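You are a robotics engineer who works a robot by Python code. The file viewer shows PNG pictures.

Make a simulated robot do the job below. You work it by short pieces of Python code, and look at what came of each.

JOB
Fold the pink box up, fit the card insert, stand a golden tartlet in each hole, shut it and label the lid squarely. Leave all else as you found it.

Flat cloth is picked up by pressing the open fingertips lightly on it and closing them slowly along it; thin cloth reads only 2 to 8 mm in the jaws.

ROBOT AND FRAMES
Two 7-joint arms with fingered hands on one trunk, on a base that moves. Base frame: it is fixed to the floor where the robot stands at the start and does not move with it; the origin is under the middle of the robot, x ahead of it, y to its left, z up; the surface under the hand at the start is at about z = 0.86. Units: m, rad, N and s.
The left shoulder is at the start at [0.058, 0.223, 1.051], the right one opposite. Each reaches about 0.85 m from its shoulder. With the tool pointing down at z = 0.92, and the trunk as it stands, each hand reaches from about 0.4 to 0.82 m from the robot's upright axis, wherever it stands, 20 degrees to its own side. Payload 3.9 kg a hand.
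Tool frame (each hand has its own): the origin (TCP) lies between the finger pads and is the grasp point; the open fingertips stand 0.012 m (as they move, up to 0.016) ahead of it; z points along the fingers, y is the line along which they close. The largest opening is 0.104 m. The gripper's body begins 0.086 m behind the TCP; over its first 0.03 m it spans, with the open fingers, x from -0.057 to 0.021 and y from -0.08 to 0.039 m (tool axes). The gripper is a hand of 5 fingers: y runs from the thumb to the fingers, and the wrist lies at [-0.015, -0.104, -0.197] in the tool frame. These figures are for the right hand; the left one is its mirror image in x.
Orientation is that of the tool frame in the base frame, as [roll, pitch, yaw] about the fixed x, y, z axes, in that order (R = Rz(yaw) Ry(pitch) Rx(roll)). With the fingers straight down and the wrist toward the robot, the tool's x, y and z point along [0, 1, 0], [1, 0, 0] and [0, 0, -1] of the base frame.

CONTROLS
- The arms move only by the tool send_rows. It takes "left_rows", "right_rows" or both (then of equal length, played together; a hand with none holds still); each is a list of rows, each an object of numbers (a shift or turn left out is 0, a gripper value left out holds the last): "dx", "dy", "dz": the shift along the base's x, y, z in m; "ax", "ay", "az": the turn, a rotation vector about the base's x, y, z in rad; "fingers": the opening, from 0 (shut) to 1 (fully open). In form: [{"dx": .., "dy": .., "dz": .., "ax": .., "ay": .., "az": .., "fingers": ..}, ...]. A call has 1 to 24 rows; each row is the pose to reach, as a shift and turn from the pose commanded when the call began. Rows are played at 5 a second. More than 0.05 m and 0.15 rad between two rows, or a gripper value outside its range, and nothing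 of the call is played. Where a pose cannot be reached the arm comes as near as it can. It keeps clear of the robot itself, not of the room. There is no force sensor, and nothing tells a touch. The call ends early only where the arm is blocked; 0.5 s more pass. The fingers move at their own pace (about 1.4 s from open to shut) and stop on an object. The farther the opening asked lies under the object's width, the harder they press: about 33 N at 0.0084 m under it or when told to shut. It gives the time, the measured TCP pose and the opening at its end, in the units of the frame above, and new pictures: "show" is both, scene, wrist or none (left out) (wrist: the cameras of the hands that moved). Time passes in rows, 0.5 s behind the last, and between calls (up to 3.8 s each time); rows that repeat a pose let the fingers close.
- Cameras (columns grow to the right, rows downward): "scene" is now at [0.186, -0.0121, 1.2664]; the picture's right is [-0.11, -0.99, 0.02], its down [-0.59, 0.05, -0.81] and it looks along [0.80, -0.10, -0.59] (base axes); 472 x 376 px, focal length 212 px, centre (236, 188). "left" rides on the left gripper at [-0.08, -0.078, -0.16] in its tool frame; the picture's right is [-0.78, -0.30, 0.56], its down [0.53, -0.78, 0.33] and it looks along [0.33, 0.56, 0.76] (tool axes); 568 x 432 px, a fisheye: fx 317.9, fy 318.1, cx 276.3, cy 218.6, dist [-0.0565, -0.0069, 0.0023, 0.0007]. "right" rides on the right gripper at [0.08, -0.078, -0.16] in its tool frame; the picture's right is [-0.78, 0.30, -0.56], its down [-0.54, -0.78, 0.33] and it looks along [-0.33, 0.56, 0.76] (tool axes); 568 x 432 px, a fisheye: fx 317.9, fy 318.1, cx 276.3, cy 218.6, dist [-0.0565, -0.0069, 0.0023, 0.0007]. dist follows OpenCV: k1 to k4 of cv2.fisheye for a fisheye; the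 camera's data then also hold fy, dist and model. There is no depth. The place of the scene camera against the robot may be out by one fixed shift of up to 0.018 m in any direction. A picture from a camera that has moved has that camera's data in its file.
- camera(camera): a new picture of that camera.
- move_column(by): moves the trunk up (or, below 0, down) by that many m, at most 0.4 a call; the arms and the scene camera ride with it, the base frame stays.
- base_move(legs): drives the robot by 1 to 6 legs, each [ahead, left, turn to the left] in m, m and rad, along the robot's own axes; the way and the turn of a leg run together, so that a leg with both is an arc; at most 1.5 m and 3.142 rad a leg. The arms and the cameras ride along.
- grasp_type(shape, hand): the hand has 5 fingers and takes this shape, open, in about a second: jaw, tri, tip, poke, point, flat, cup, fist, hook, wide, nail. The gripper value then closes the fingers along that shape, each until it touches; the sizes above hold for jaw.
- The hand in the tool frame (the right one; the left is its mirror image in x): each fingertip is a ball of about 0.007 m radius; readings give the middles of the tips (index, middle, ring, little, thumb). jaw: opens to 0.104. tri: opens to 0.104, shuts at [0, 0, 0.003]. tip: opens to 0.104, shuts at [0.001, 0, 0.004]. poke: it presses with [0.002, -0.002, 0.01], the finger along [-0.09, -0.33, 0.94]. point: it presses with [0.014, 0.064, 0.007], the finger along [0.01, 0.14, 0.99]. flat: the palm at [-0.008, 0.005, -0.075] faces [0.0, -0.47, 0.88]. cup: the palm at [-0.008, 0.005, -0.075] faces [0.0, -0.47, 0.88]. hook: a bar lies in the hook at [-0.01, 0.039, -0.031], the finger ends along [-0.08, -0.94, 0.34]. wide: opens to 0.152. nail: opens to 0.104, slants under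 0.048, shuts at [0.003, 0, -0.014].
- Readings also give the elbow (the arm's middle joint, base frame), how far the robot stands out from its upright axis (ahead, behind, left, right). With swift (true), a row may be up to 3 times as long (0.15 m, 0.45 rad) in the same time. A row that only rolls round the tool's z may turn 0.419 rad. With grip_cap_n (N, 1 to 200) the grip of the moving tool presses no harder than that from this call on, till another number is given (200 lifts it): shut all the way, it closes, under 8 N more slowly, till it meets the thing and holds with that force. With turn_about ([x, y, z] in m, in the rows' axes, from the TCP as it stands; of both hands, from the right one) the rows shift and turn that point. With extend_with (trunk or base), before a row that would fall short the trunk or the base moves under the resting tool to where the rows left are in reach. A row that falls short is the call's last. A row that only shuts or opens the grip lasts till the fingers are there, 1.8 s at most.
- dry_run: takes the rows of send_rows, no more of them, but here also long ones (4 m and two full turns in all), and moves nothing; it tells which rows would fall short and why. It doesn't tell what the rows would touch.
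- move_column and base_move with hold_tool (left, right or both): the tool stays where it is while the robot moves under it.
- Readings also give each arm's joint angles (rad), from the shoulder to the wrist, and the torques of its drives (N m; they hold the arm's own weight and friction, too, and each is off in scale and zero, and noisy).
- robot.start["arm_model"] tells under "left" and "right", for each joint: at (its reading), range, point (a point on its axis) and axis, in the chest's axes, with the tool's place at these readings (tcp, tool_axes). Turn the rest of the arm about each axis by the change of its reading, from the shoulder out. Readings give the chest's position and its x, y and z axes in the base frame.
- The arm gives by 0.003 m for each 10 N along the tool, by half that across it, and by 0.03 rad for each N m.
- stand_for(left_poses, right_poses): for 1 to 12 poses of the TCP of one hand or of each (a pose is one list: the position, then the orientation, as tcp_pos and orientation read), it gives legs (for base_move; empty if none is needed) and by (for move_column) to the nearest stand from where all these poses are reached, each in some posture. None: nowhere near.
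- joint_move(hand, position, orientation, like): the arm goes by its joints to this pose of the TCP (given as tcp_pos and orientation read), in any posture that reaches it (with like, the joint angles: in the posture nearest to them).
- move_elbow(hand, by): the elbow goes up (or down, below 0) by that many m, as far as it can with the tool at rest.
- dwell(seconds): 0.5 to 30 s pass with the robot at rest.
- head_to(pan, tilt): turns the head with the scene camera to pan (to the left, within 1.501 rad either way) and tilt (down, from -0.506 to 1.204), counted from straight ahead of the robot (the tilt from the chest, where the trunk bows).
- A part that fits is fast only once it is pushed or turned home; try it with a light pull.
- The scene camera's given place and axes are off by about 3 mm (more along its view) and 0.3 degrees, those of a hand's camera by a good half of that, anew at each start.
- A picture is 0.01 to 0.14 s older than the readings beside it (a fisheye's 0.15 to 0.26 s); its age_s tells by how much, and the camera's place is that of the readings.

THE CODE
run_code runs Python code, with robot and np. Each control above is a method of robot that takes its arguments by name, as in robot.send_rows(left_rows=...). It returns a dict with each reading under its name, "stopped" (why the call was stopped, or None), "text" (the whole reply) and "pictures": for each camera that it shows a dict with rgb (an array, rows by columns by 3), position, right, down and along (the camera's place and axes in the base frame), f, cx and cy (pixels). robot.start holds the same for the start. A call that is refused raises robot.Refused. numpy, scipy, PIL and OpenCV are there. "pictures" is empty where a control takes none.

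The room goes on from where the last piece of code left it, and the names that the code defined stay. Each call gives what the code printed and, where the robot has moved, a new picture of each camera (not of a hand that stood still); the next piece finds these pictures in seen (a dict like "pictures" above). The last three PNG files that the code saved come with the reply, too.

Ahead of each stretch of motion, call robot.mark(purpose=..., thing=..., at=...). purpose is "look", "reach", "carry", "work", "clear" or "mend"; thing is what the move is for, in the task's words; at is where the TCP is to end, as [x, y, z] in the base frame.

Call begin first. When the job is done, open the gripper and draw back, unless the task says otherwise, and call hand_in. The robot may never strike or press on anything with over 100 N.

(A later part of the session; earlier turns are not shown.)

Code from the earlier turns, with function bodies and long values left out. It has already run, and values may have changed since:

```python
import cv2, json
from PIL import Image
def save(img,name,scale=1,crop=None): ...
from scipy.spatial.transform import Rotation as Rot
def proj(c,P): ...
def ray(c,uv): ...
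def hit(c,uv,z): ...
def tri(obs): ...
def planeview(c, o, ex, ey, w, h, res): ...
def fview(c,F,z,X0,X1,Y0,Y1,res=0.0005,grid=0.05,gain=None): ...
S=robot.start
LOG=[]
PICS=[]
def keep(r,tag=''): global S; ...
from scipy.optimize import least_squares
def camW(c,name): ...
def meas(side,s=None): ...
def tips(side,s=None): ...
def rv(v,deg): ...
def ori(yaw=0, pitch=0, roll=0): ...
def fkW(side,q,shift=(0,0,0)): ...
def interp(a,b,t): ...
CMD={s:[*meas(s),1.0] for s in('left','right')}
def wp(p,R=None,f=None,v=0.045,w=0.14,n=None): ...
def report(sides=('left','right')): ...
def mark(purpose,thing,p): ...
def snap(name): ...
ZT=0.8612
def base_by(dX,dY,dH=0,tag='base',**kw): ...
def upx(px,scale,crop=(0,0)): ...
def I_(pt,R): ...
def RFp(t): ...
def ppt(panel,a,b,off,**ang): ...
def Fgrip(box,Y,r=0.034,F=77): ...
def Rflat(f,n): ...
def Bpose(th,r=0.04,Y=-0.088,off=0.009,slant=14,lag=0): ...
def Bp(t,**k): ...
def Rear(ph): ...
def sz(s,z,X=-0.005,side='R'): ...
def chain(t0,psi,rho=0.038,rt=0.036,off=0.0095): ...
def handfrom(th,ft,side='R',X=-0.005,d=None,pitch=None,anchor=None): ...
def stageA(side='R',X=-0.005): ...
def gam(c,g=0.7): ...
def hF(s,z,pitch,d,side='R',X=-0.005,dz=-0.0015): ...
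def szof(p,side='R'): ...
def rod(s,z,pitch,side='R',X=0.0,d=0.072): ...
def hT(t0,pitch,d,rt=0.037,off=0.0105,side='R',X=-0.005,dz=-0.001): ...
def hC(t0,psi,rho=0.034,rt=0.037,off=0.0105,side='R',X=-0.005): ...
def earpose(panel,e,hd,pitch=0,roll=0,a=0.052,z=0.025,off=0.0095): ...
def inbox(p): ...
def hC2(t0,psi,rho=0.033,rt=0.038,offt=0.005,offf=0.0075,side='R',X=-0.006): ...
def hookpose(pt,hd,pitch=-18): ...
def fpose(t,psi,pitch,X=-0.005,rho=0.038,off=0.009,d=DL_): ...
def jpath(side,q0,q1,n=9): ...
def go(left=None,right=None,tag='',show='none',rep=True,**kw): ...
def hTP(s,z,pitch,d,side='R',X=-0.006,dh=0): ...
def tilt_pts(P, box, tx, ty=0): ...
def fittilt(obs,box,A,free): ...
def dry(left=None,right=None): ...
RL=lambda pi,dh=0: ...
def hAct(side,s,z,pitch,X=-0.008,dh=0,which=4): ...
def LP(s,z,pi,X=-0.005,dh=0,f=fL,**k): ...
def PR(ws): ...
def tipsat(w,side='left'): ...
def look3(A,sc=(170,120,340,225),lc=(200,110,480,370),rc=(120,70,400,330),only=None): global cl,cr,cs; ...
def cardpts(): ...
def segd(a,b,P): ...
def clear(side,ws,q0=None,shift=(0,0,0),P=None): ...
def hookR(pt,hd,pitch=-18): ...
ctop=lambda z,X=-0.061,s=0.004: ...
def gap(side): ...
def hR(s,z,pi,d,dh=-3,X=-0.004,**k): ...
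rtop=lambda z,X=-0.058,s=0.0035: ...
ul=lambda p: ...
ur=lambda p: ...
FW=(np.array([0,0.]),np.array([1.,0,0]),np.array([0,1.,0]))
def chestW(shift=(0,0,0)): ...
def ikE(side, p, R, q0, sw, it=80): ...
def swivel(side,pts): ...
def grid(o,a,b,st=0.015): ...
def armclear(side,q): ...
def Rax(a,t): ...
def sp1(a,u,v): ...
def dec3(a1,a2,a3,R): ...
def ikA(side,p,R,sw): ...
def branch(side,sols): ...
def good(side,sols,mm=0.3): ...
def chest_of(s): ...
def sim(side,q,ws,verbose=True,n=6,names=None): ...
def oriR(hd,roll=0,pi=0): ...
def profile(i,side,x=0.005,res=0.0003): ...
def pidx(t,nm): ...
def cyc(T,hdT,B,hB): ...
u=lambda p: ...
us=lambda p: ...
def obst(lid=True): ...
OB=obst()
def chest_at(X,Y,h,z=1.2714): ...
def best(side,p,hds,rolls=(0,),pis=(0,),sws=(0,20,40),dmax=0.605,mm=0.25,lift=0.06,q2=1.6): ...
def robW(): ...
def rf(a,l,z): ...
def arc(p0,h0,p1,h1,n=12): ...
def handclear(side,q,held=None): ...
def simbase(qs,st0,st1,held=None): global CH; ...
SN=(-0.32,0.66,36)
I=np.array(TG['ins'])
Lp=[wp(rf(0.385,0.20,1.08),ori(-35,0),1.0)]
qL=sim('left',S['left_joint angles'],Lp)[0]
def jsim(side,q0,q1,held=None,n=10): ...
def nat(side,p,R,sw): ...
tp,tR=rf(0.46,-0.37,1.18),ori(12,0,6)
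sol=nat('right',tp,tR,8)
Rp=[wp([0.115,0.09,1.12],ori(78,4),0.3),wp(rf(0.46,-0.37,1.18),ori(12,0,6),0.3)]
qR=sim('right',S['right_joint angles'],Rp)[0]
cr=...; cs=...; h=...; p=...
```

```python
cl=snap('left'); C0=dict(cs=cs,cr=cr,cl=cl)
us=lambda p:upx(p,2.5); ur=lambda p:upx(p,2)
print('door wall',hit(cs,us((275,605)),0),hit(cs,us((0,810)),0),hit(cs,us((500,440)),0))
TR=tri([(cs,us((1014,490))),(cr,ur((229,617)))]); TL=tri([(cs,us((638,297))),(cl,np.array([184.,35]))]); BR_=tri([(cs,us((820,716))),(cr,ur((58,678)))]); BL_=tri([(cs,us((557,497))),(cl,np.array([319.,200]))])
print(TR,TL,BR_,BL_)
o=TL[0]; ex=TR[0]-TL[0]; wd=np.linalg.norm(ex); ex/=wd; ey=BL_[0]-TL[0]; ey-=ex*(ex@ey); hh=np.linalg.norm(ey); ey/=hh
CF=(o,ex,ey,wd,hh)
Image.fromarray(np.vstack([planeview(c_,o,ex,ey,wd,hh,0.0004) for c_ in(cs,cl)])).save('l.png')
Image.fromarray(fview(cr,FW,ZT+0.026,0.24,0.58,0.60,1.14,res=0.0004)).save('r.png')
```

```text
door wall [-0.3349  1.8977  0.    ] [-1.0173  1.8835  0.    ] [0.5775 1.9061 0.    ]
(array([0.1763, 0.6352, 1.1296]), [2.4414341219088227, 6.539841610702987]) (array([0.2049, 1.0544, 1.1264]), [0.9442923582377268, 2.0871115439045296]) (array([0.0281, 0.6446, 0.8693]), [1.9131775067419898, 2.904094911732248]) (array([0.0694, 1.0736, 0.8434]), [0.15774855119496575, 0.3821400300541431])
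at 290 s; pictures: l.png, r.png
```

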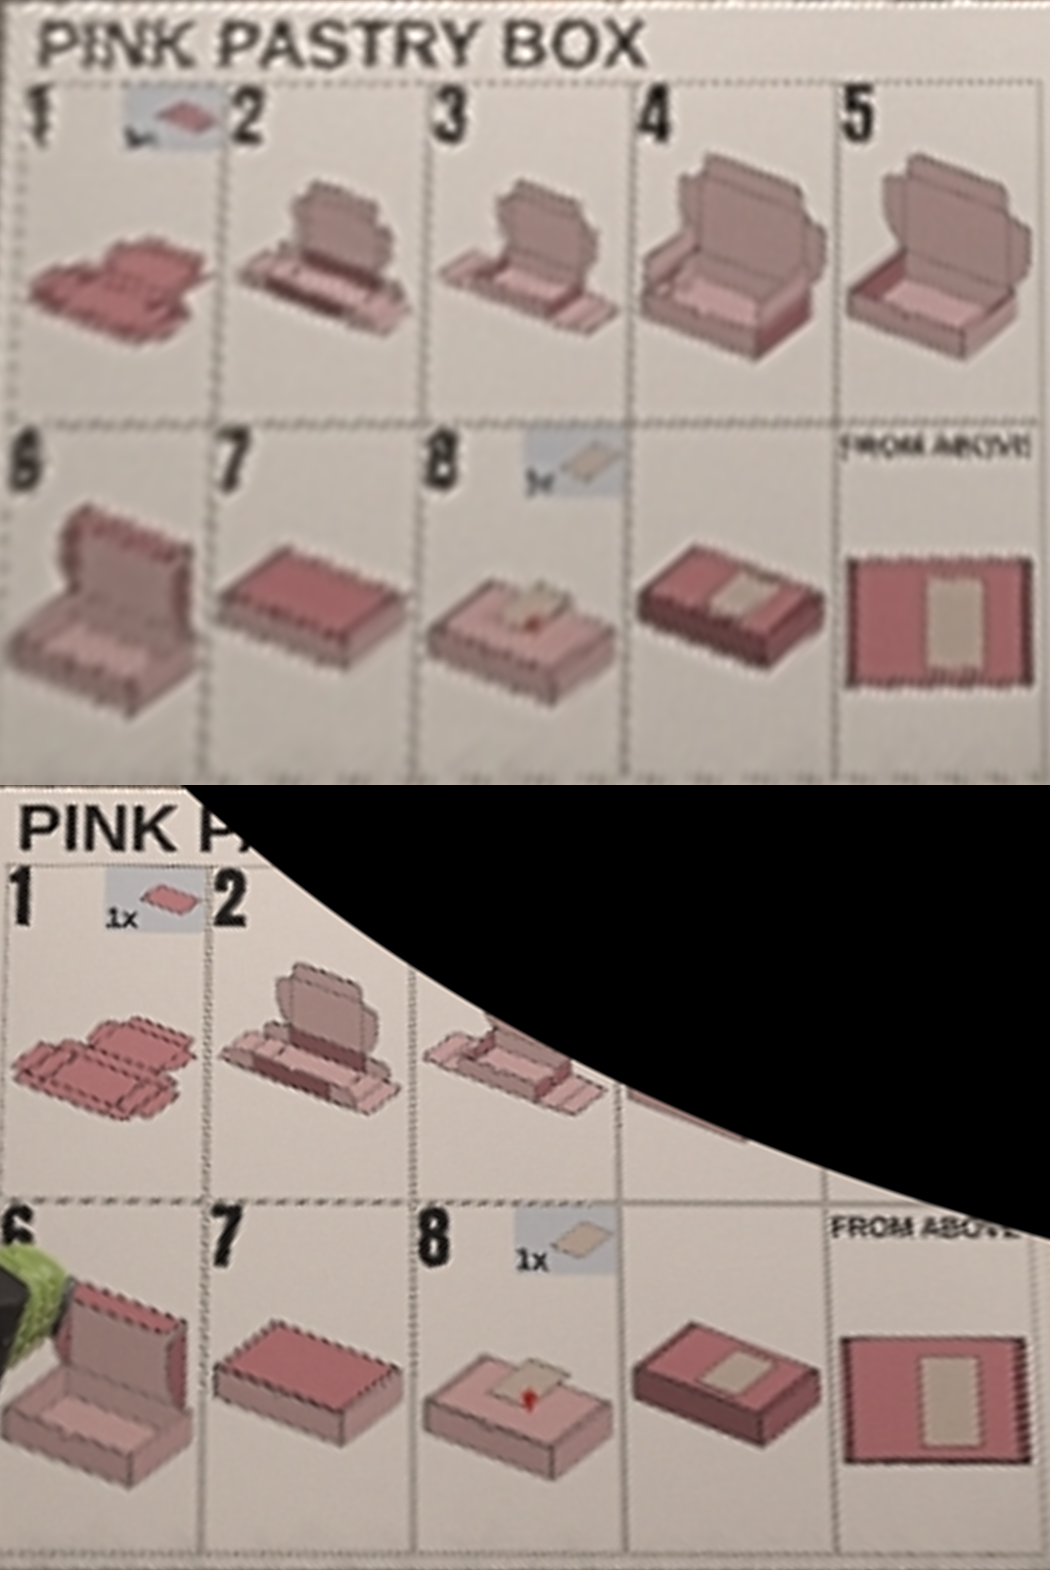

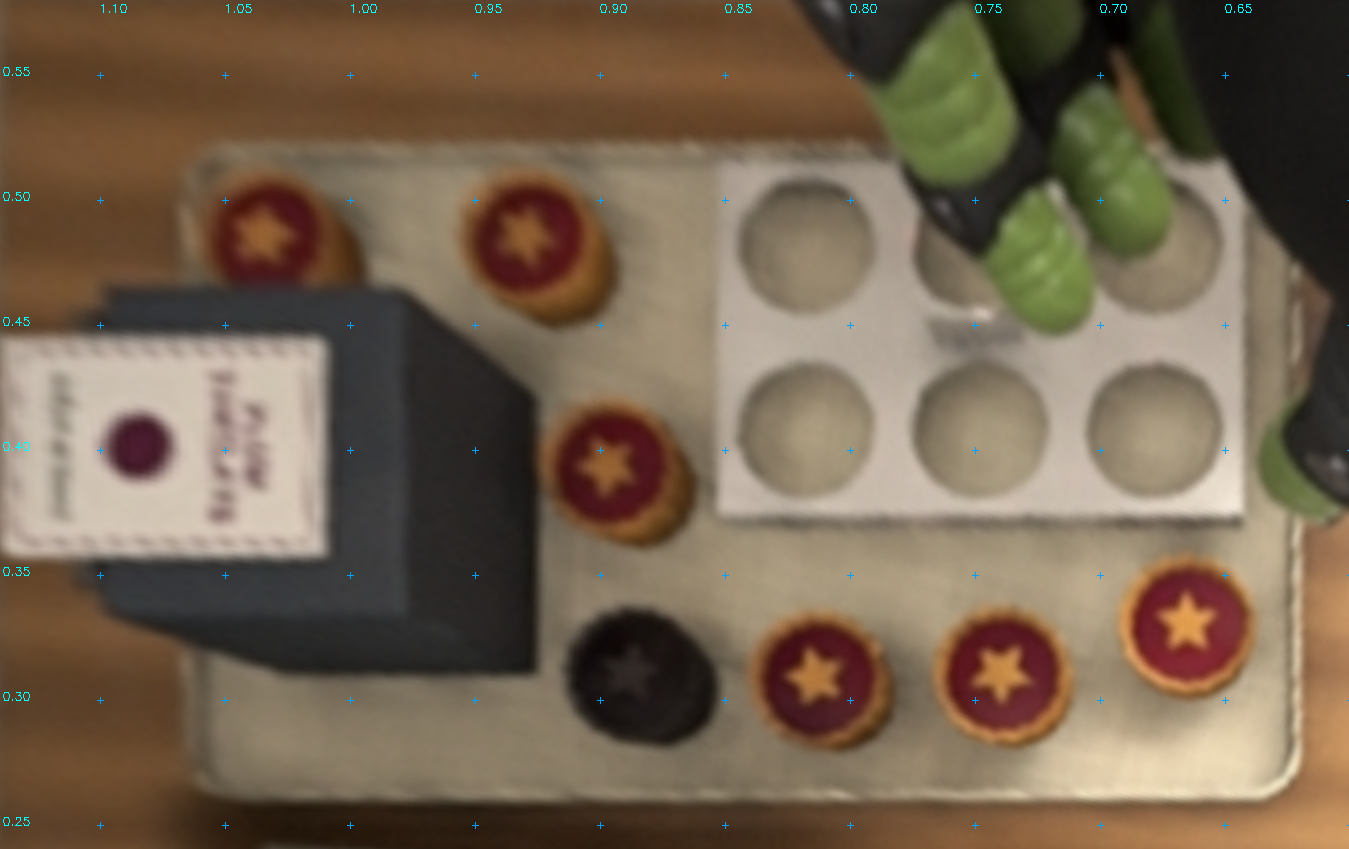

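```python
mark('reach','card insert',[0.449,0.75,ZT+0.0315])
r=keep(robot.grasp_type(shape='tri',hand='right'),'triR'); CMD['right'][2]=1.0
print(np.array(S['right_fingertips']),S['right_width'])
r=keep(robot.move_elbow(hand='right',by=0.14),'elb'); report(['right']); print(swivel('right',fkW('right',S['right_joint angles'])[2]))
r=keep(robot.head_to(pan=-0.72,tilt=0.85),'head')
cs=snap('scene'); cr=snap('right'); save(cs,'s.png',2.5); save(cr,'r.png',2)
```

```text
[[ 0.0086  0.0573  0.0031]
 [-0.0086  0.0597  0.0042]
 [-0.0248 -0.0071 -0.0518]
 [-0.0366 -0.0082 -0.0583]
 [ 0.0002 -0.059   0.0023]] 0.0955
right tcp [0.271  0.6339 1.1819] meas-cmd mm [ 0.8 -0.7 -0.6] rot deg [ 0.1  0.1 -0. ] w 0.1014 q [1.871, 1.358, -1.585, 1.806, 1.628, -1.178, 0.288] elbow [0.08 0.28 1.3 ]
   tips [[0.3023, 0.6827, 1.1797], [0.3166, 0.6732, 1.1768], [0.2889, 0.6084, 1.2347], [0.2977, 0.6004, 1.2388], [0.2316, 0.59, 1.1797]]
-7.987353618327173
at 295 s; pictures: scene, right, s.png, r.png
```

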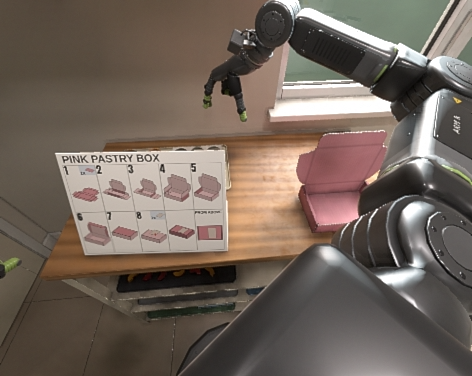

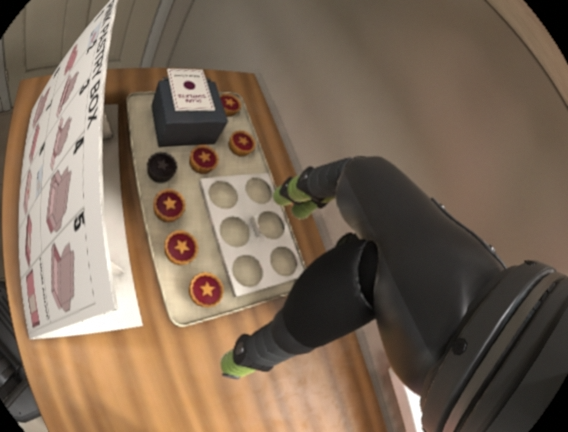

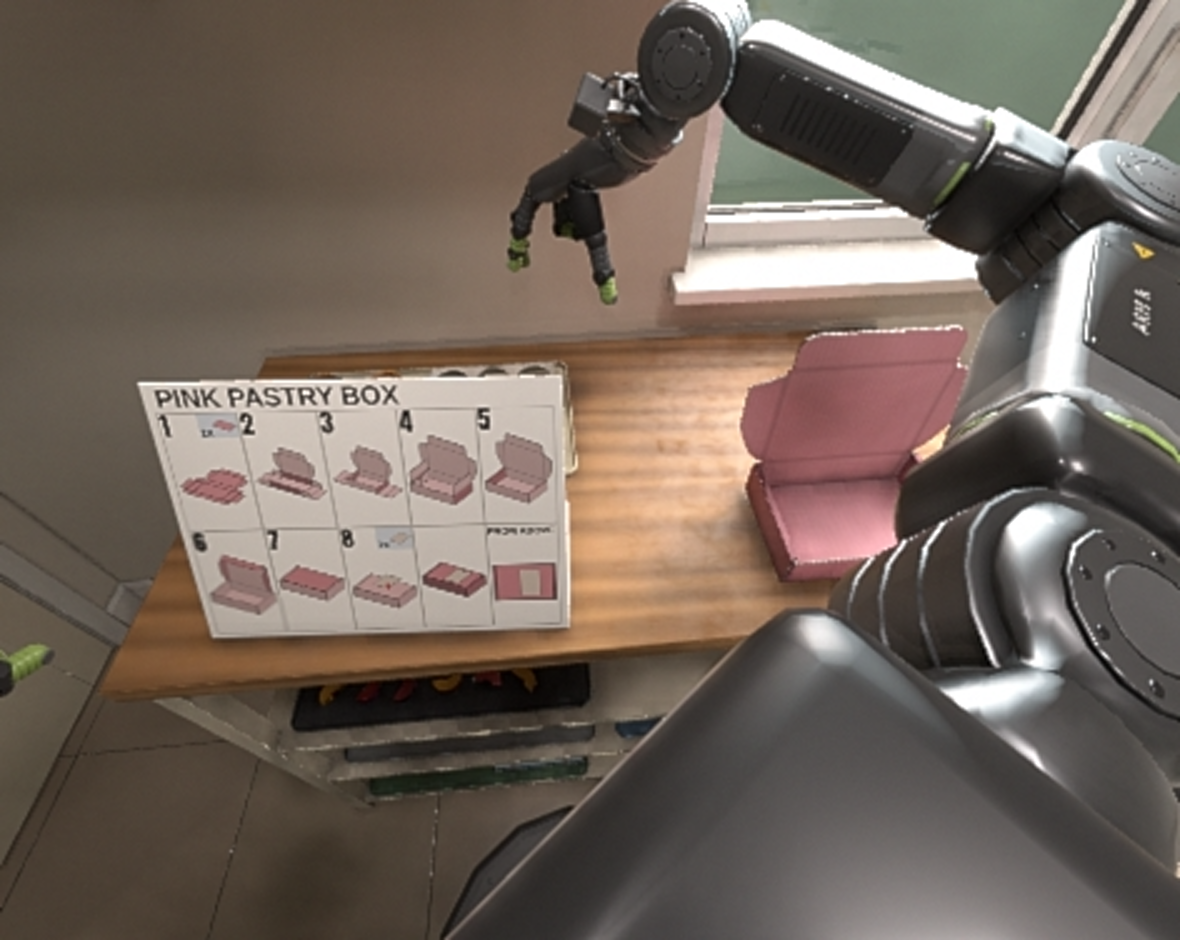

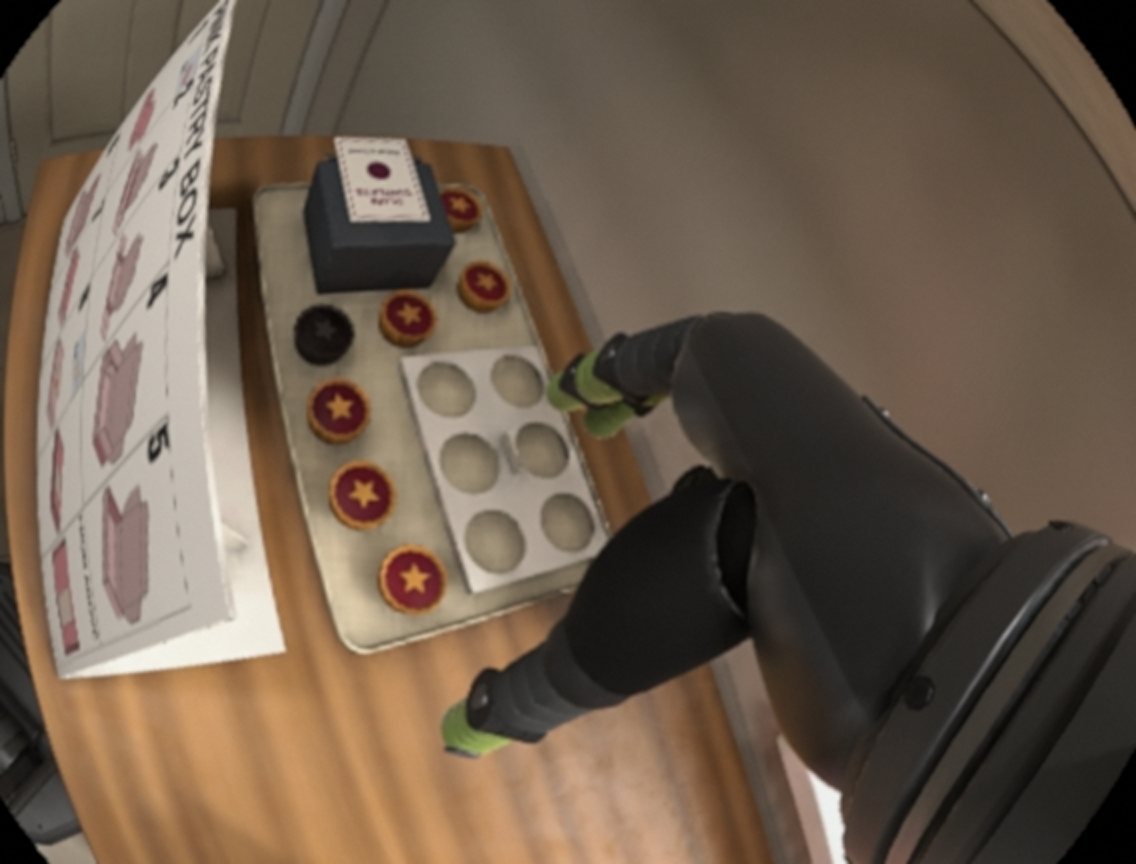

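```python
I=np.array([0.449,0.750,ZT+0.0315]); RO=16
W=[wp([0.35,0.655,1.07],ori(25,0,11),0.6),wp([0.425,0.725,0.975],ori(4,0,RO),0.3),wp(I+[0,0,0.045],ori(0,0,RO),0.25)]
sim('right',S['right_joint angles'],W+[wp(I,ori(0,0,RO))])
if dry(right=W):
    r=go(right=W,tag='toIns'); q=np.array(S['right_joint angles']); print(swivel('right',fkW('right',q)[2]),armclear('right',q)[0])
    cs=snap('scene'); cr=snap('right'); save(cs,'s.png',2.5); save(cr,'r.png',2)
```

```text
0 e0.000 m0.73 sw4 d0.46 {'card': 0.116, 'cab': 0.053, 'wall': 0.221, 'lid': 0.134} [ 1.7  1.2 -1.7  1.6  1.3 -0.9  0.7] el [0.1  0.32 1.28]
   1 e0.000 m0.80 sw11 d0.54 {'card': 0.068, 'cab': 0.068, 'wall': 0.162, 'lid': 0.112} [ 1.5  0.9 -1.8  1.2  1.1 -0.7  1.3] el [0.14 0.42 1.24]
   2 e0.000 m0.80 sw13 d0.58 {'card': 0.044, 'cab': 0.135, 'wall': 0.141, 'lid': 0.112} [ 1.4  0.7 -1.8  0.9  1.1 -0.7  1.3] el [0.14 0.48 1.22]
   3 e0.000 m0.79 sw14 d0.59 {'card': 0.029, 'cab': 0.161, 'wall': 0.141, 'lid': 0.118} [ 1.3  0.6 -1.8  0.8  1.1 -0.6  1.3] el [0.14 0.49 1.2 ]
right every row is in reach
toIns rows 10 t 297.8
right tcp [0.4465 0.7491 0.9355] meas-cmd mm [-2.5 -0.9 -2.2] rot deg [0.1 0.4 0.1] w 0.0231 q [1.395, 0.724, -1.791, 0.974, 1.11, -0.667, 1.309] elbow [0.14 0.47 1.22]
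   tips [[0.4655, 0.7584, 0.9337], [0.4652, 0.7417, 0.9297], [0.4399, 0.7098, 0.9823], [0.4383, 0.6969, 0.9848], [0.43, 0.75, 0.9335]]
14.04552648090096 {'card': 0.046, 'cab': 0.154, 'wall': 0.145, 'lid': 0.121}
at 298 s; pictures: scene, right, s.png, r.png
```

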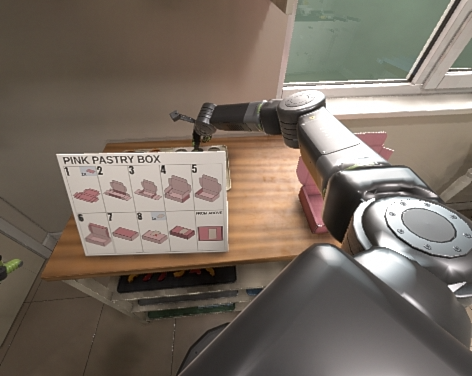

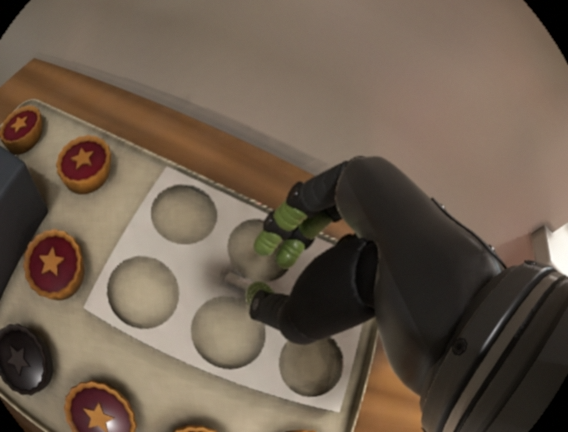

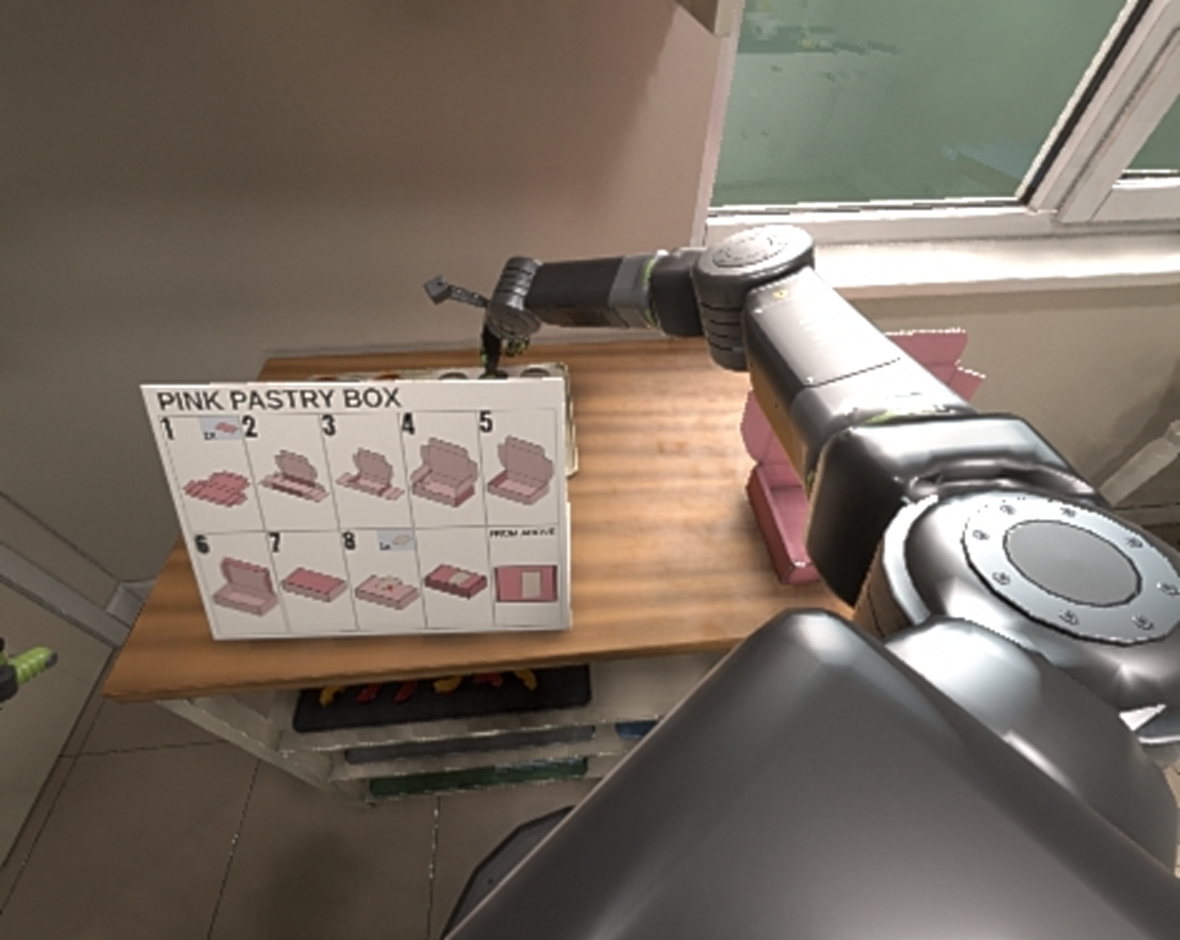

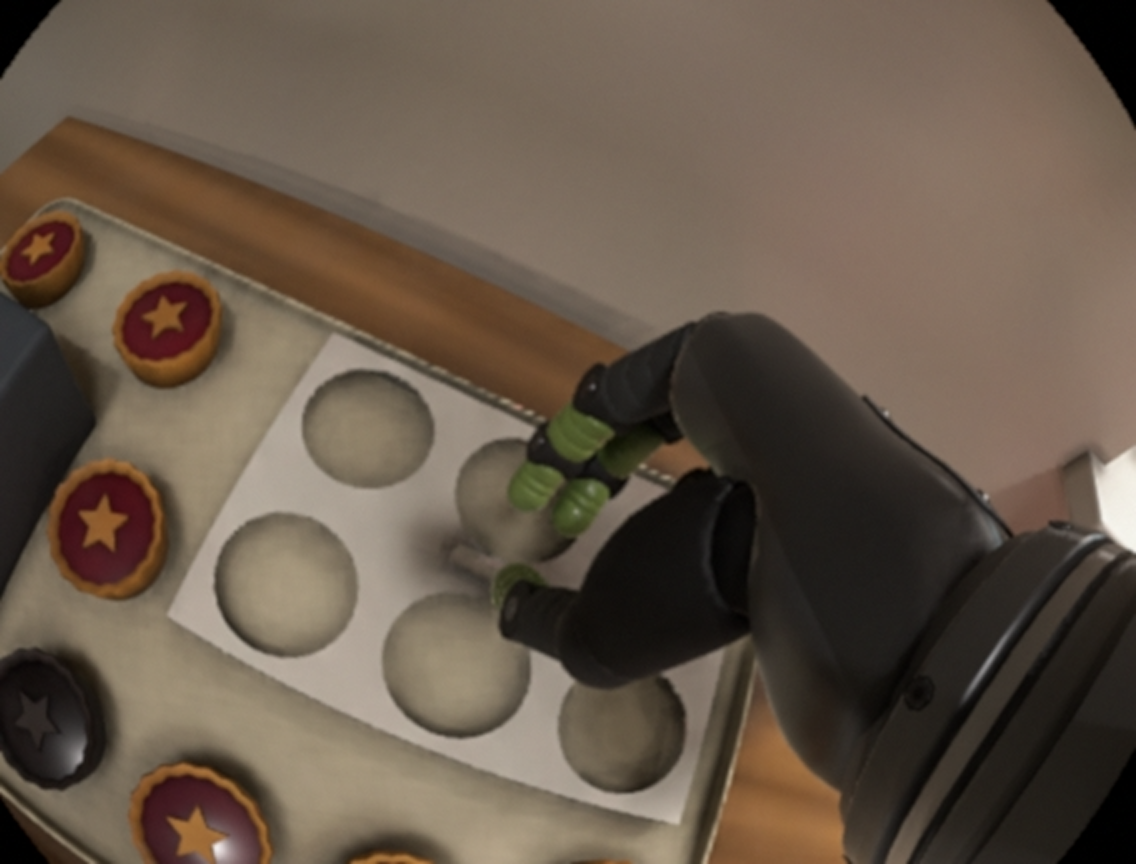

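```python
c1=camW(PICS[pidx(295.0,'right')][2],'right') if False else camW([p for p in PICS if p[1]=='right' and p[3]['t']<297][-1][2],'right'); c2=cr
ur=lambda p:upx(p,2)
for n,a,b in(('FL',(401,357),(168,614)),('BL',(539,346),(332,333)),('FR',(470,593),(679,825)),('hFL',(446,389),(286,584)),('hBL',(517,379),(368,428)),('hFM',(469,462),(456,665)),('T4',(407,314),(103,521)),('T5',(485,282),(166,316)),('T6',(460,206),(39,246)),('T3',(339,405),(197,836))):
    p,e=tri([(c1,ur(a)),(c2,ur(b))]); print(n,(p-[0,0,ZT]).round(4),np.round(e,1))
from scipy.ndimage import map_coordinates, gaussian_filter1d
def samp(c,P):
    uv=proj(c,P.reshape(-1,3)); im=c['rgb'].astype(float)
    return np.stack([map_coordinates(im[...,k],[uv[:,1],uv[:,0]],order=1,mode='nearest') for k in range(3)],-1).reshape(*P.shape[:-1],3)
def handmask(c):
    im=c['rgb'].astype(float); g=(im[...,1]>im[...,0]+8)&(im[...,1]>im[...,2]+15); dk=im.max(-1)<62
    return cv2.dilate((g|dk).astype(np.uint8),np.ones((9,9),np.uint8))>0
def edges(c,P,N,rng,wcol,sign=1,mask=None,thr=1.0):
    t=np.linspace(-rng,rng,41); Q=P[:,None,:]+t[None,:,None]*N[:,None,:]
    v=samp(c,Q)@np.array(wcol,float); g=gaussian_filter1d(v,1.5,axis=1,order=1)*sign if sign else np.abs(gaussian_filter1d(v,1.5,axis=1,order=1))
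    k=g[:,2:-2].argmax(1)+2; i=np.arange(len(P)); a,b,d=g[i,k-1],g[i,k],g[i,k+1]; dk=0.5*(a-d)/(a-2*b+d-1e-9)
    E=P+((k+np.clip(dk,-1,1)-20)*rng/20)[:,None]*N; uv=proj(c,E); H,W_=c['rgb'].shape[:2]
    ok=(b*20/rng*0.001>thr)&(k>2)&(k<38)&(uv[:,0]>3)&(uv[:,0]<W_-4)&(uv[:,1]>3)&(uv[:,1]<H-4)
    if mask is not None: ok&=~mask[np.clip(uv[:,1].round().astype(int),0,H-1),np.clip(uv[:,0].round().astype(int),0,W_-1)]
    return uv,ok
def rays(c,uv): return np.array([ray(c,u) for u in uv])
INS=dict(a=0.073,b=0.107,px=0.0377,py=0.0703,r=0.0275)
def inscurves(D,nh=28):
    out=[]
    for sx in(-1,1):
        for j in(-1,0,1):
            th=np.linspace(0,2*np.pi,nh,endpoint=False); N=np.c_[np.cos(th),np.sin(th),0*th]
            out.append((('h',sx,j),np.array([sx*D['px'],j*D['py'],0])+D['r']*N,N))
    for sx in(-1,1):
        t=np.linspace(-0.9,0.9,24); out.append((('x',sx),np.c_[0*t+sx*D['a'],t*D['b'],0*t],np.tile([-sx,0,0.],(24,1))))
        t=np.linspace(-0.9,0.9,16); out.append((('y',sx),np.c_[t*D['a'],0*t+sx*D['b'],0*t],np.tile([0,-sx,0.],(16,1))))
    return out
def insres(key,L,D):
    if key[0]=='h': return np.hypot(L[:,0]-key[1]*D['px'],L[:,1]-key[2]*D['py'])-D['r']
    return L[:,0]*key[1]-D['a'] if key[0]=='x' else L[:,1]*key[1]-D['b']
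def fitins(cams,o,R,D,free=('x','y','z','yaw'),dims=(),rngs=(0.006,0.004,0.003),wcol=(0,0,1),use=lambda k:True,thr=1.0):
    D=dict(D); o=np.array(o,float)
    for rng in rngs:
        ob=[]
        for c in cams:
            mk=handmask(c)
            for key,P,N in inscurves(D):
                if not use(key): continue
                uv,ok=edges(c,o+P@R.T,N@R.T,rng,wcol,1,mk,thr)
                if ok.sum()>2: ob.append((np.array(c['position']),key,rays(c,uv[ok])))
        def un(x):
            v=dict(zip(list(free)+list(dims),x)); g=lambda k:v.get(k,0.)
            return o+[g('x'),g('y'),g('z')],rv([0,0,1],g('yaw')*500)@rv([1,0,0],g('rx')*500)@rv([0,1,0],g('ry')*500)@R,{k:D[k]+g(k) for k in D}
        def f(x):
            oo,RR,DD=un(x); out=[]
            for pos,key,d in ob:
                n=RR[:,2]; L=(pos+d*((oo-pos)@n/(d@n))[:,None]-oo)@RR; out.append(insres(key,L,DD))
            return np.concatenate(out)*1000
        so=least_squares(f,np.zeros(len(free)+len(dims)),x_scale=0.001,loss='cauchy',f_scale=0.4); o,R,D=un(so.x)
    print('insert',(o-[0,0,ZT]).round(4),'rpy',np.degrees(Rot.from_matrix(R).as_euler('xyz')).round(1),{k:round(v,4) for k,v in D.items()} if dims else '','n',len(so.fun),'mad mm %.2f'%np.median(np.abs(so.fun)))
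    return o,R,D
def draw(c,curves,scale=2,crop=None,col=(0,160,255)):
    H,W_=c['rgb'].shape[:2]; crop=crop or (0,0,W_,H)
    im=cv2.resize(np.ascontiguousarray(c['rgb'][crop[1]:crop[3],crop[0]:crop[2]]),None,fx=scale,fy=scale,interpolation=cv2.INTER_CUBIC)
    for P in curves:
        for u in (proj(c,P)-crop[:2]+0.5)*scale-0.5:
            if np.abs(u).max()<5000: cv2.circle(im,tuple(np.round(u*16).astype(int).tolist()),20,col,-1,cv2.LINE_AA,4)
    return im
oI,RI,INS=fitins([c1,c2],[0.449,0.750,ZT+0.017],np.eye(3),INS,dims=('a','b','px','py','r'))
fitins([c2],oI,RI,INS,free=('x','y','yaw'))
cv=[oI+P@RI.T for k,P,N in inscurves(INS)]
Image.fromarray(draw(c2,cv,3.5,(70,150,390,425))).save('r.png')
Image.fromarray(np.hstack([fview(c_,FW,oI[2],0.41,0.50,0.70,0.80,res=0.00016,grid=0.01,gain=(40,2)) for c_ in(c1,c2)])).save('l.png')
```

```text
FL [0.3793 0.8579 0.0152] [0.3 0.6]
BL [0.5347 0.863  0.0022] [1.1 2.3]
FR [0.3772 0.6424 0.0149] [0.4 0.7]
hFL [0.4133 0.8213 0.0151] [0.2 0.4]
hBL [0.4862 0.8208 0.0192] [0.1 0.2]
hFM [0.413  0.7507 0.0153] [0.3 0.6]
T4 [0.3962 0.9018 0.0166] [0.3 0.7]
T5 [0.4948 0.9393 0.0109] [0.5 0.9]
T6 [0.4791 1.0205 0.039 ] [0.7 1.5]
T3 [0.3086 0.8134 0.0281] [0. 0.]
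insert [0.4512 0.7504 0.0147] rpy [ 0.   0.  -0.2] {'a': np.float64(0.073), 'b': np.float64(0.1084), 'px': np.float64(0.0377), 'py': np.float64(0.0715), 'r': np.float64(0.0284)} n 390 mad mm 0.39
insert [0.4511 0.7507 0.0147] rpy [ 0.   0.  -0.1]  n 155 mad mm 0.18
at 298 s; pictures: r.png, l.png
```

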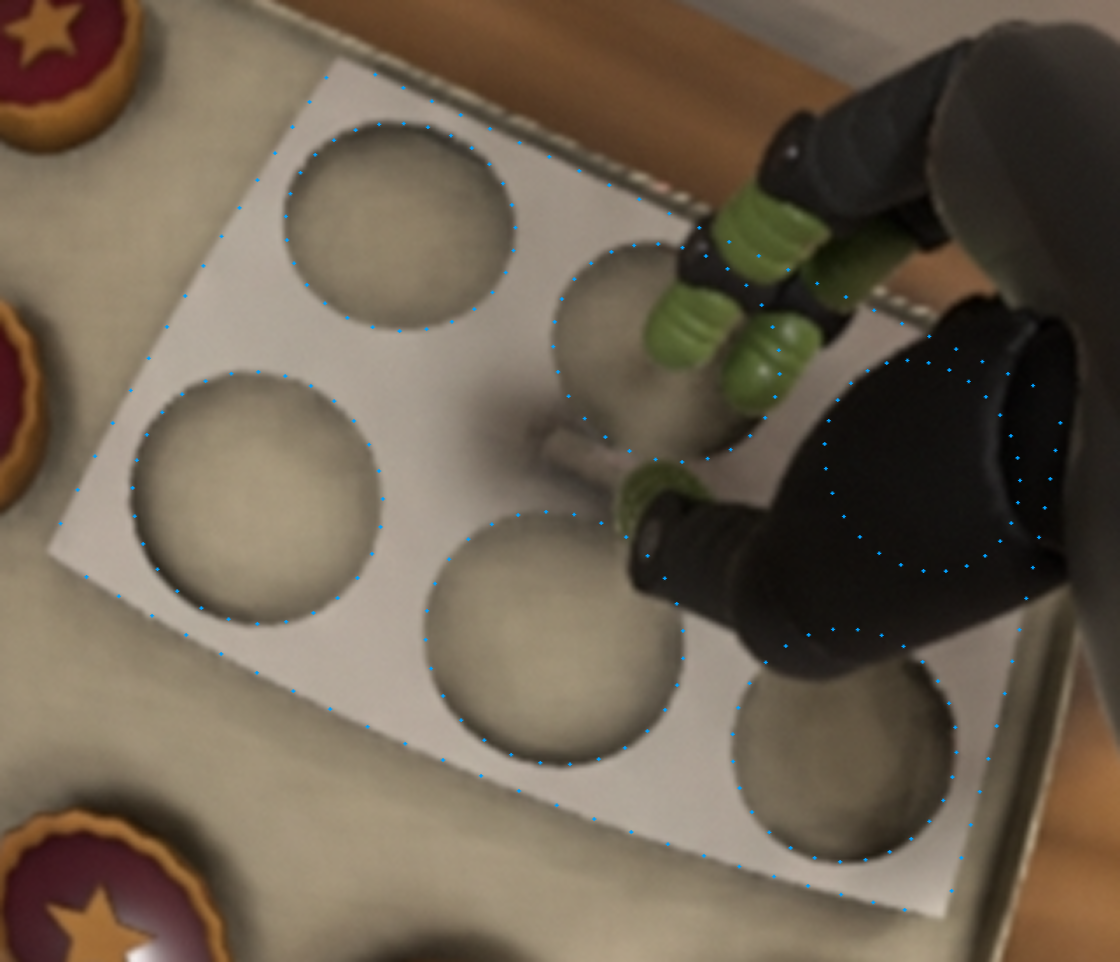

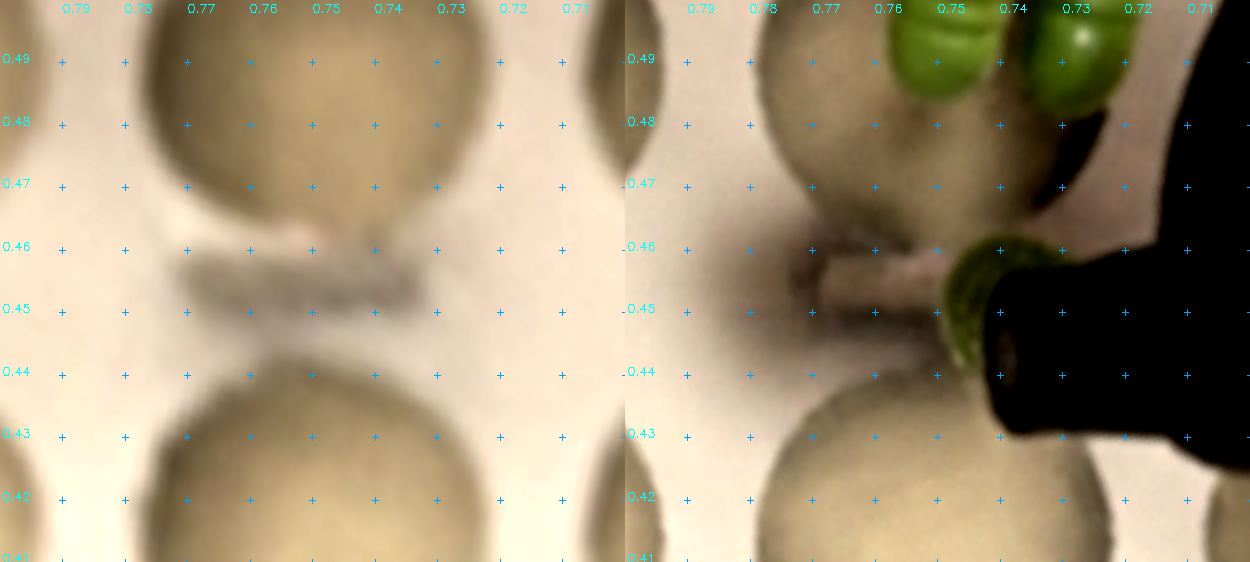

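```python
off=meas('right')[0]-CMD['right'][0]
g=np.array([0.4503,0.7506,ZT+0.030])-off; RI0=ori(-0.1,0,RO)
mark('reach','card insert',g)
r=go(right=[wp(g+[0,0,0.012],RI0,0.25,n=2),wp(g,RI0,0.25,n=2),wp(g,RI0,0.0,n=1),wp(g,RI0,0.0,n=1)],tag='gripIns',grip_cap_n=12)
c3=snap('right'); o3,R3,_=fitins([c3],oI,RI,INS,free=('x','y','yaw'))
up=g+[-0.004,-0.004,0.055]
mark('carry','card insert',up)
r=go(right=[wp(up,RI0,0.0,v=0.018)],tag='liftIns')
cr=snap('right'); p,R=meas('right'); p0,R0=meas('right',LOG[-2][1])
o4,R4,_=fitins([cr],p+R@R0.T@(o3-p0),R@R0.T@R3,INS,free=('x','y','z','yaw','rx','ry'))
Image.fromarray(draw(cr,[o4+P@R4.T for k,P,N in inscurves(INS)],2)).save('r.png')
```

```text
gripIns rows 6 t 300.5
right tcp [0.4525 0.7522 0.8924] meas-cmd mm [-0.3  0.7 -1. ] rot deg [-0.  -0.   0.4] w 0.0017 q [1.297, 0.637, -1.766, 0.801, 1.136, -0.576, 1.248] elbow [0.14 0.5  1.2 ]
   tips [[0.4573, 0.7602, 0.891], [0.4616, 0.7452, 0.8853], [0.4458, 0.7121, 0.9431], [0.4447, 0.6993, 0.9436], [0.4434, 0.7537, 0.8888]]
insert [0.4499 0.7526 0.0147] rpy [ 0.   0.  -0.2]  n 136 mad mm 0.19
liftIns rows 4 t 301.8
right tcp [0.4511 0.747  0.9465] meas-cmd mm [ 2.3 -0.5 -1.9] rot deg [0.1 0.1 0.2] w 0.0011 q [1.414, 0.733, -1.787, 0.979, 1.126, -0.682, 1.286] elbow [0.15 0.47 1.23]
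   tips [[0.457, 0.7562, 0.9445], [0.4562, 0.7393, 0.9405], [0.4467, 0.705, 1.0015], [0.446, 0.6916, 1.0027], [0.4439, 0.7485, 0.9443]]
insert [0.4479 0.7463 0.0752] rpy [0.5 3.5 2.6]  n 150 mad mm 0.78
at 302 s; pictures: scene, right, r.png
```

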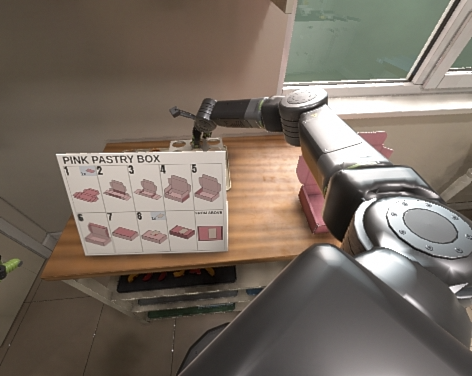

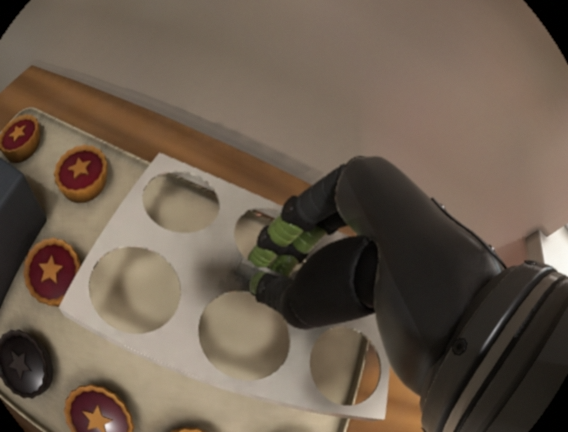

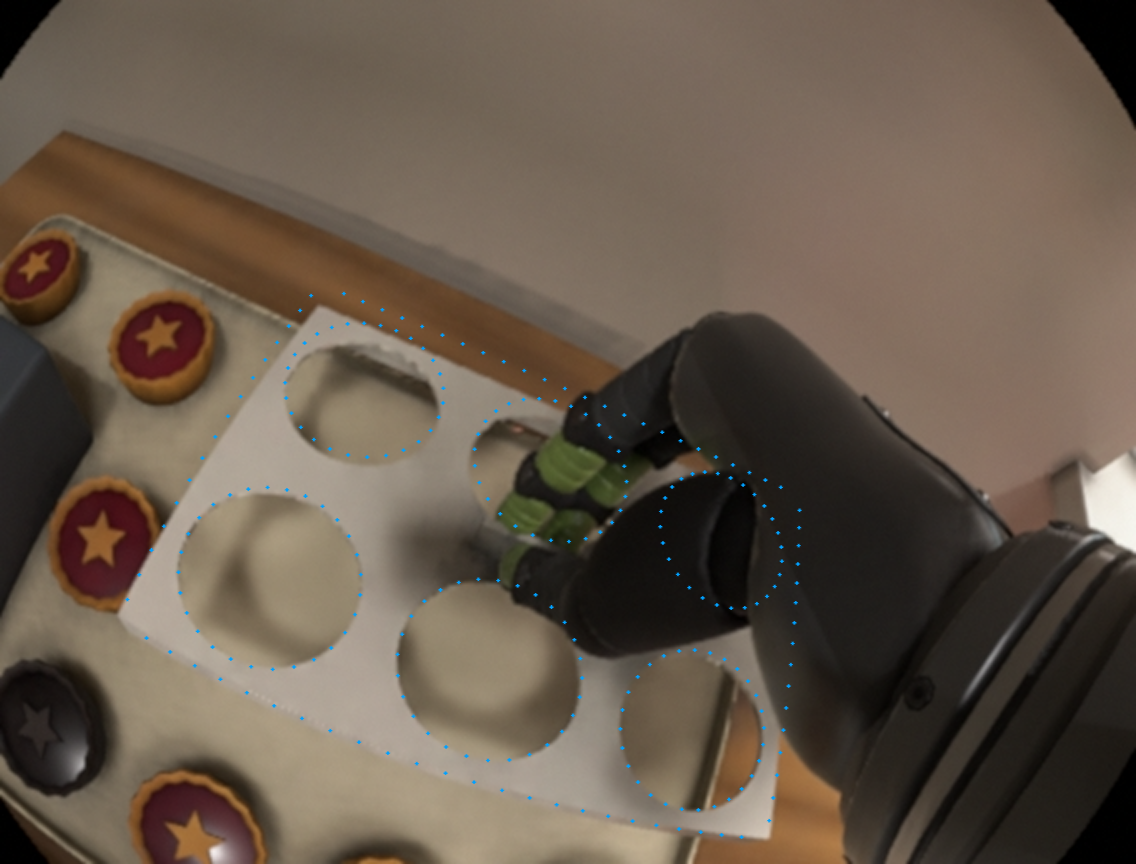

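```python
def pnp(c,L,uv,o,R):
    L=np.array(L,float); uv=np.array(uv,float)
    f=lambda x:(proj(c,o+x[:3]+L@(Rot.from_rotvec(x[3:]).as_matrix()@R).T)-uv).ravel()
    so=least_squares(f,np.zeros(6),x_scale=[.001]*3+[.01]*3); print('pnp res',np.hypot(*so.fun.reshape(-1,2).T).round(1))
    return o+so.x[:3],Rot.from_rotvec(so.x[3:]).as_matrix()@R
D=INS
o4,R4=pnp(cr,[(-D['a'],D['b'],0),(D['a'],D['b'],0),(-D['a'],-D['b'],0),(-D['px'],D['py'],0),(D['px'],D['py'],0),(-D['px'],0,0)],[ur(p) for p in((120,618),(319,305),(769,838),(270,580),(362,404),(488,670))],o4,R4)
o4,R4,_=fitins([cr],o4,R4,INS,free=('x','y','z','yaw','rx','ry'),rngs=(0.004,0.003,0.002))
Image.fromarray(draw(cr,[o4+P@R4.T for k,P,N in inscurves(INS)],2)).save('r.png')
p,R=meas('right'); print('tips in insert frame',((tips('right')[[0,1,4]]-o4)@R4).round(4))
```

```text
pnp res [1.  1.2 0.8 1.2 1.2 0.9]
insert [0.4473 0.7462 0.0705] rpy [0.5 9.2 2.5]  n 158 mad mm 0.34
tips in insert frame [[ 0.008   0.0096  0.0142]
 [ 0.007  -0.0072  0.0101]
 [-0.0053  0.0025  0.0119]]
at 302 s; pictures: r.png
```

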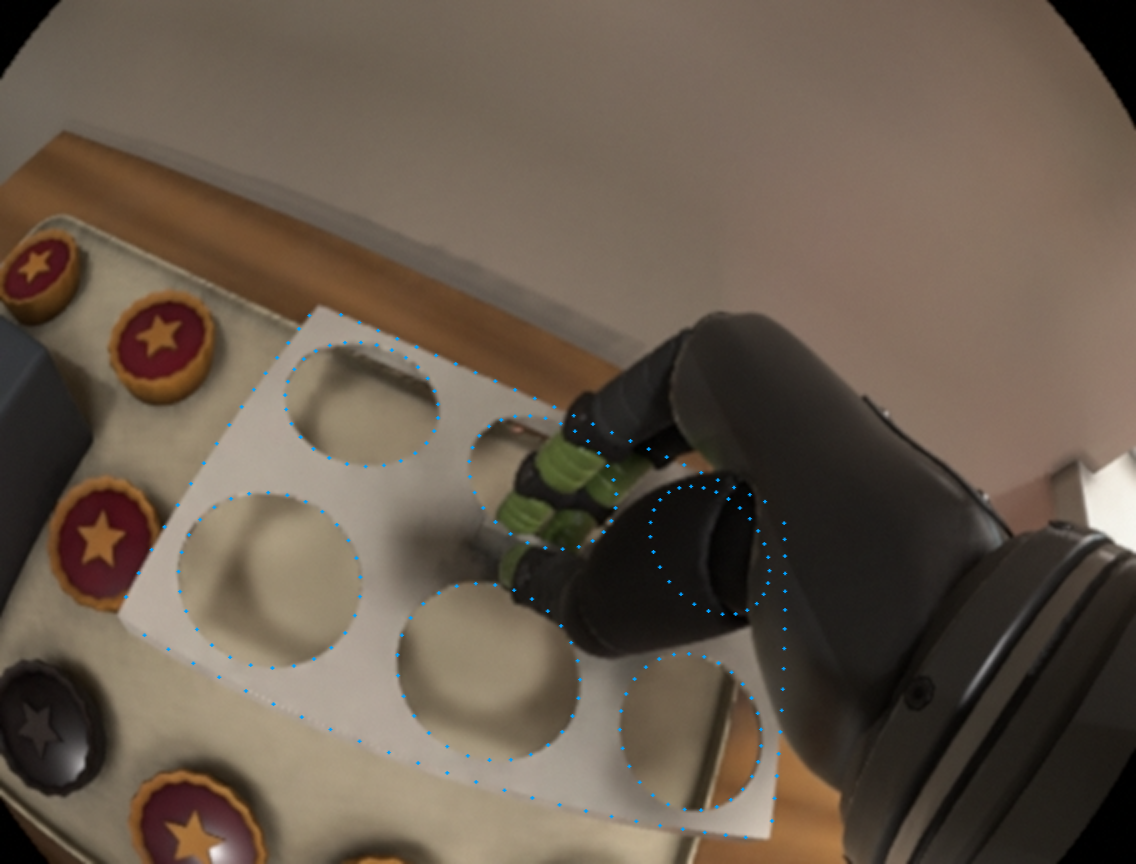

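```python
p,R=meas('right'); oH=R.T@(o4-p); RH=R.T@R4
outl=np.vstack([np.linspace(a,b,12) for a,b in(((-1,-1),(1,-1)),((1,-1),(1,1)),((1,1),(-1,1)),((-1,1),(-1,-1)))])*[D['a'],D['b']]
HELD=oH+np.vstack([np.c_[outl,np.zeros(48)],np.c_[outl,np.full(48,-0.013)]])@RH.T
def insw(o,yaw,f=0.0,**k):
    Rt=rv([0,0,1],yaw)@RH.T; return wp(np.array(o)-Rt@oH,Rt,f,**k)
def heldclear(ws,held,n=8):
    cur=CMD['right'][:2]
    for w in ws:
        c={}
        for t in np.linspace(0,1,n+1)[1:]:
            p,R=interp(cur,(w['p'],w['R']),t)
            for k,T in OB.items(): c[k]=min(c.get(k,9),round(float(T.query(p+held@R.T)[0].min()),3))
        cur=(w['p'],w['R']); print('   held',w['p'].round(3),c)
W=[insw([0.40,0.64,1.0],12),insw([0.32,0.53,1.085],15),insw([0.235,0.49,1.115],15),insw([0.145,0.41,1.10],12),insw([0.125,0.29,1.01],4),insw([0.14,0.256,ZT+0.088],0)]
heldclear(W,HELD); sim('right',S['right_joint angles'],W+[insw([0.148,0.256,ZT+0.015],0)]); print(dry(right=W))
```

```text
held [0.401 0.641 1.015] {'card': 0.119, 'cab': 0.343, 'wall': 0.089, 'lid': 0.158}
   held [0.321 0.531 1.1  ] {'card': 0.055, 'cab': 0.258, 'wall': 0.121, 'lid': 0.033}
   held [0.236 0.491 1.13 ] {'card': 0.041, 'cab': 0.23, 'wall': 0.197, 'lid': 0.018}
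   held [0.146 0.411 1.115] {'card': 0.055, 'cab': 0.235, 'wall': 0.284, 'lid': 0.004}
   held [0.126 0.291 1.025] {'card': 0.125, 'cab': 0.294, 'wall': 0.37, 'lid': 0.01}
   held [0.141 0.257 0.964] {'card': 0.246, 'cab': 0.381, 'wall': 0.392, 'lid': 0.019}
   0 e0.000 m0.75 sw11 d0.48 {'card': 0.063, 'cab': 0.123, 'wall': 0.151, 'lid': 0.095} [ 1.5  1.2 -1.8  1.6  0.9 -0.6  1.3] el [0.1  0.32 1.27]
   1 e0.000 m0.58 sw-0 d0.39 {'card': 0.09, 'cab': 0.11, 'wall': 0.209, 'lid': 0.095} [ 1.7  1.7 -1.7  1.9  1.2 -0.8  0.9] el [0.   0.21 1.27]
   2 e0.000 m0.29 sw-7 d0.32 {'card': 0.155, 'cab': 0.12, 'wall': 0.287, 'lid': 0.09} [ 1.8  2.  -1.6  2.2  1.2 -0.9  0.8] el [-0.08  0.17  1.25]
   3 e0.000 m0.11 sw-9 d0.26 {'card': 0.191, 'cab': 0.166, 'wall': 0.374, 'lid': 0.094} [ 1.7  2.4 -1.6  2.4  1.4 -0.9  0.6] el [-0.23  0.16  1.23]
   4 e0.000 m0.06 sw33 d0.33 {'card': 0.273, 'cab': 0.264, 'wall': 0.456, 'lid': 0.116} [ 1.2  2.5 -1.9  2.2  2.1 -0.1 -0.2] el [-0.25  0.18  1.37]
   5 e0.000 m0.08 sw33 d0.38 {'card': 0.337, 'cab': 0.36, 'wall': 0.466, 'lid': 0.104} [ 1.3  2.4 -2.1  2.   2.1 -0.1 -0.3] el [-0.23  0.16  1.32]
   6 e0.000 m0.18 sw30 d0.41 {'card': 0.331, 'cab': 0.384, 'wall': 0.458, 'lid': 0.089} [ 1.6  2.3 -2.3  1.8  2.  -0.  -0.4] el [-0.21  0.16  1.26]
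right every row is in reach
True
at 302 s; pictures: scene
```

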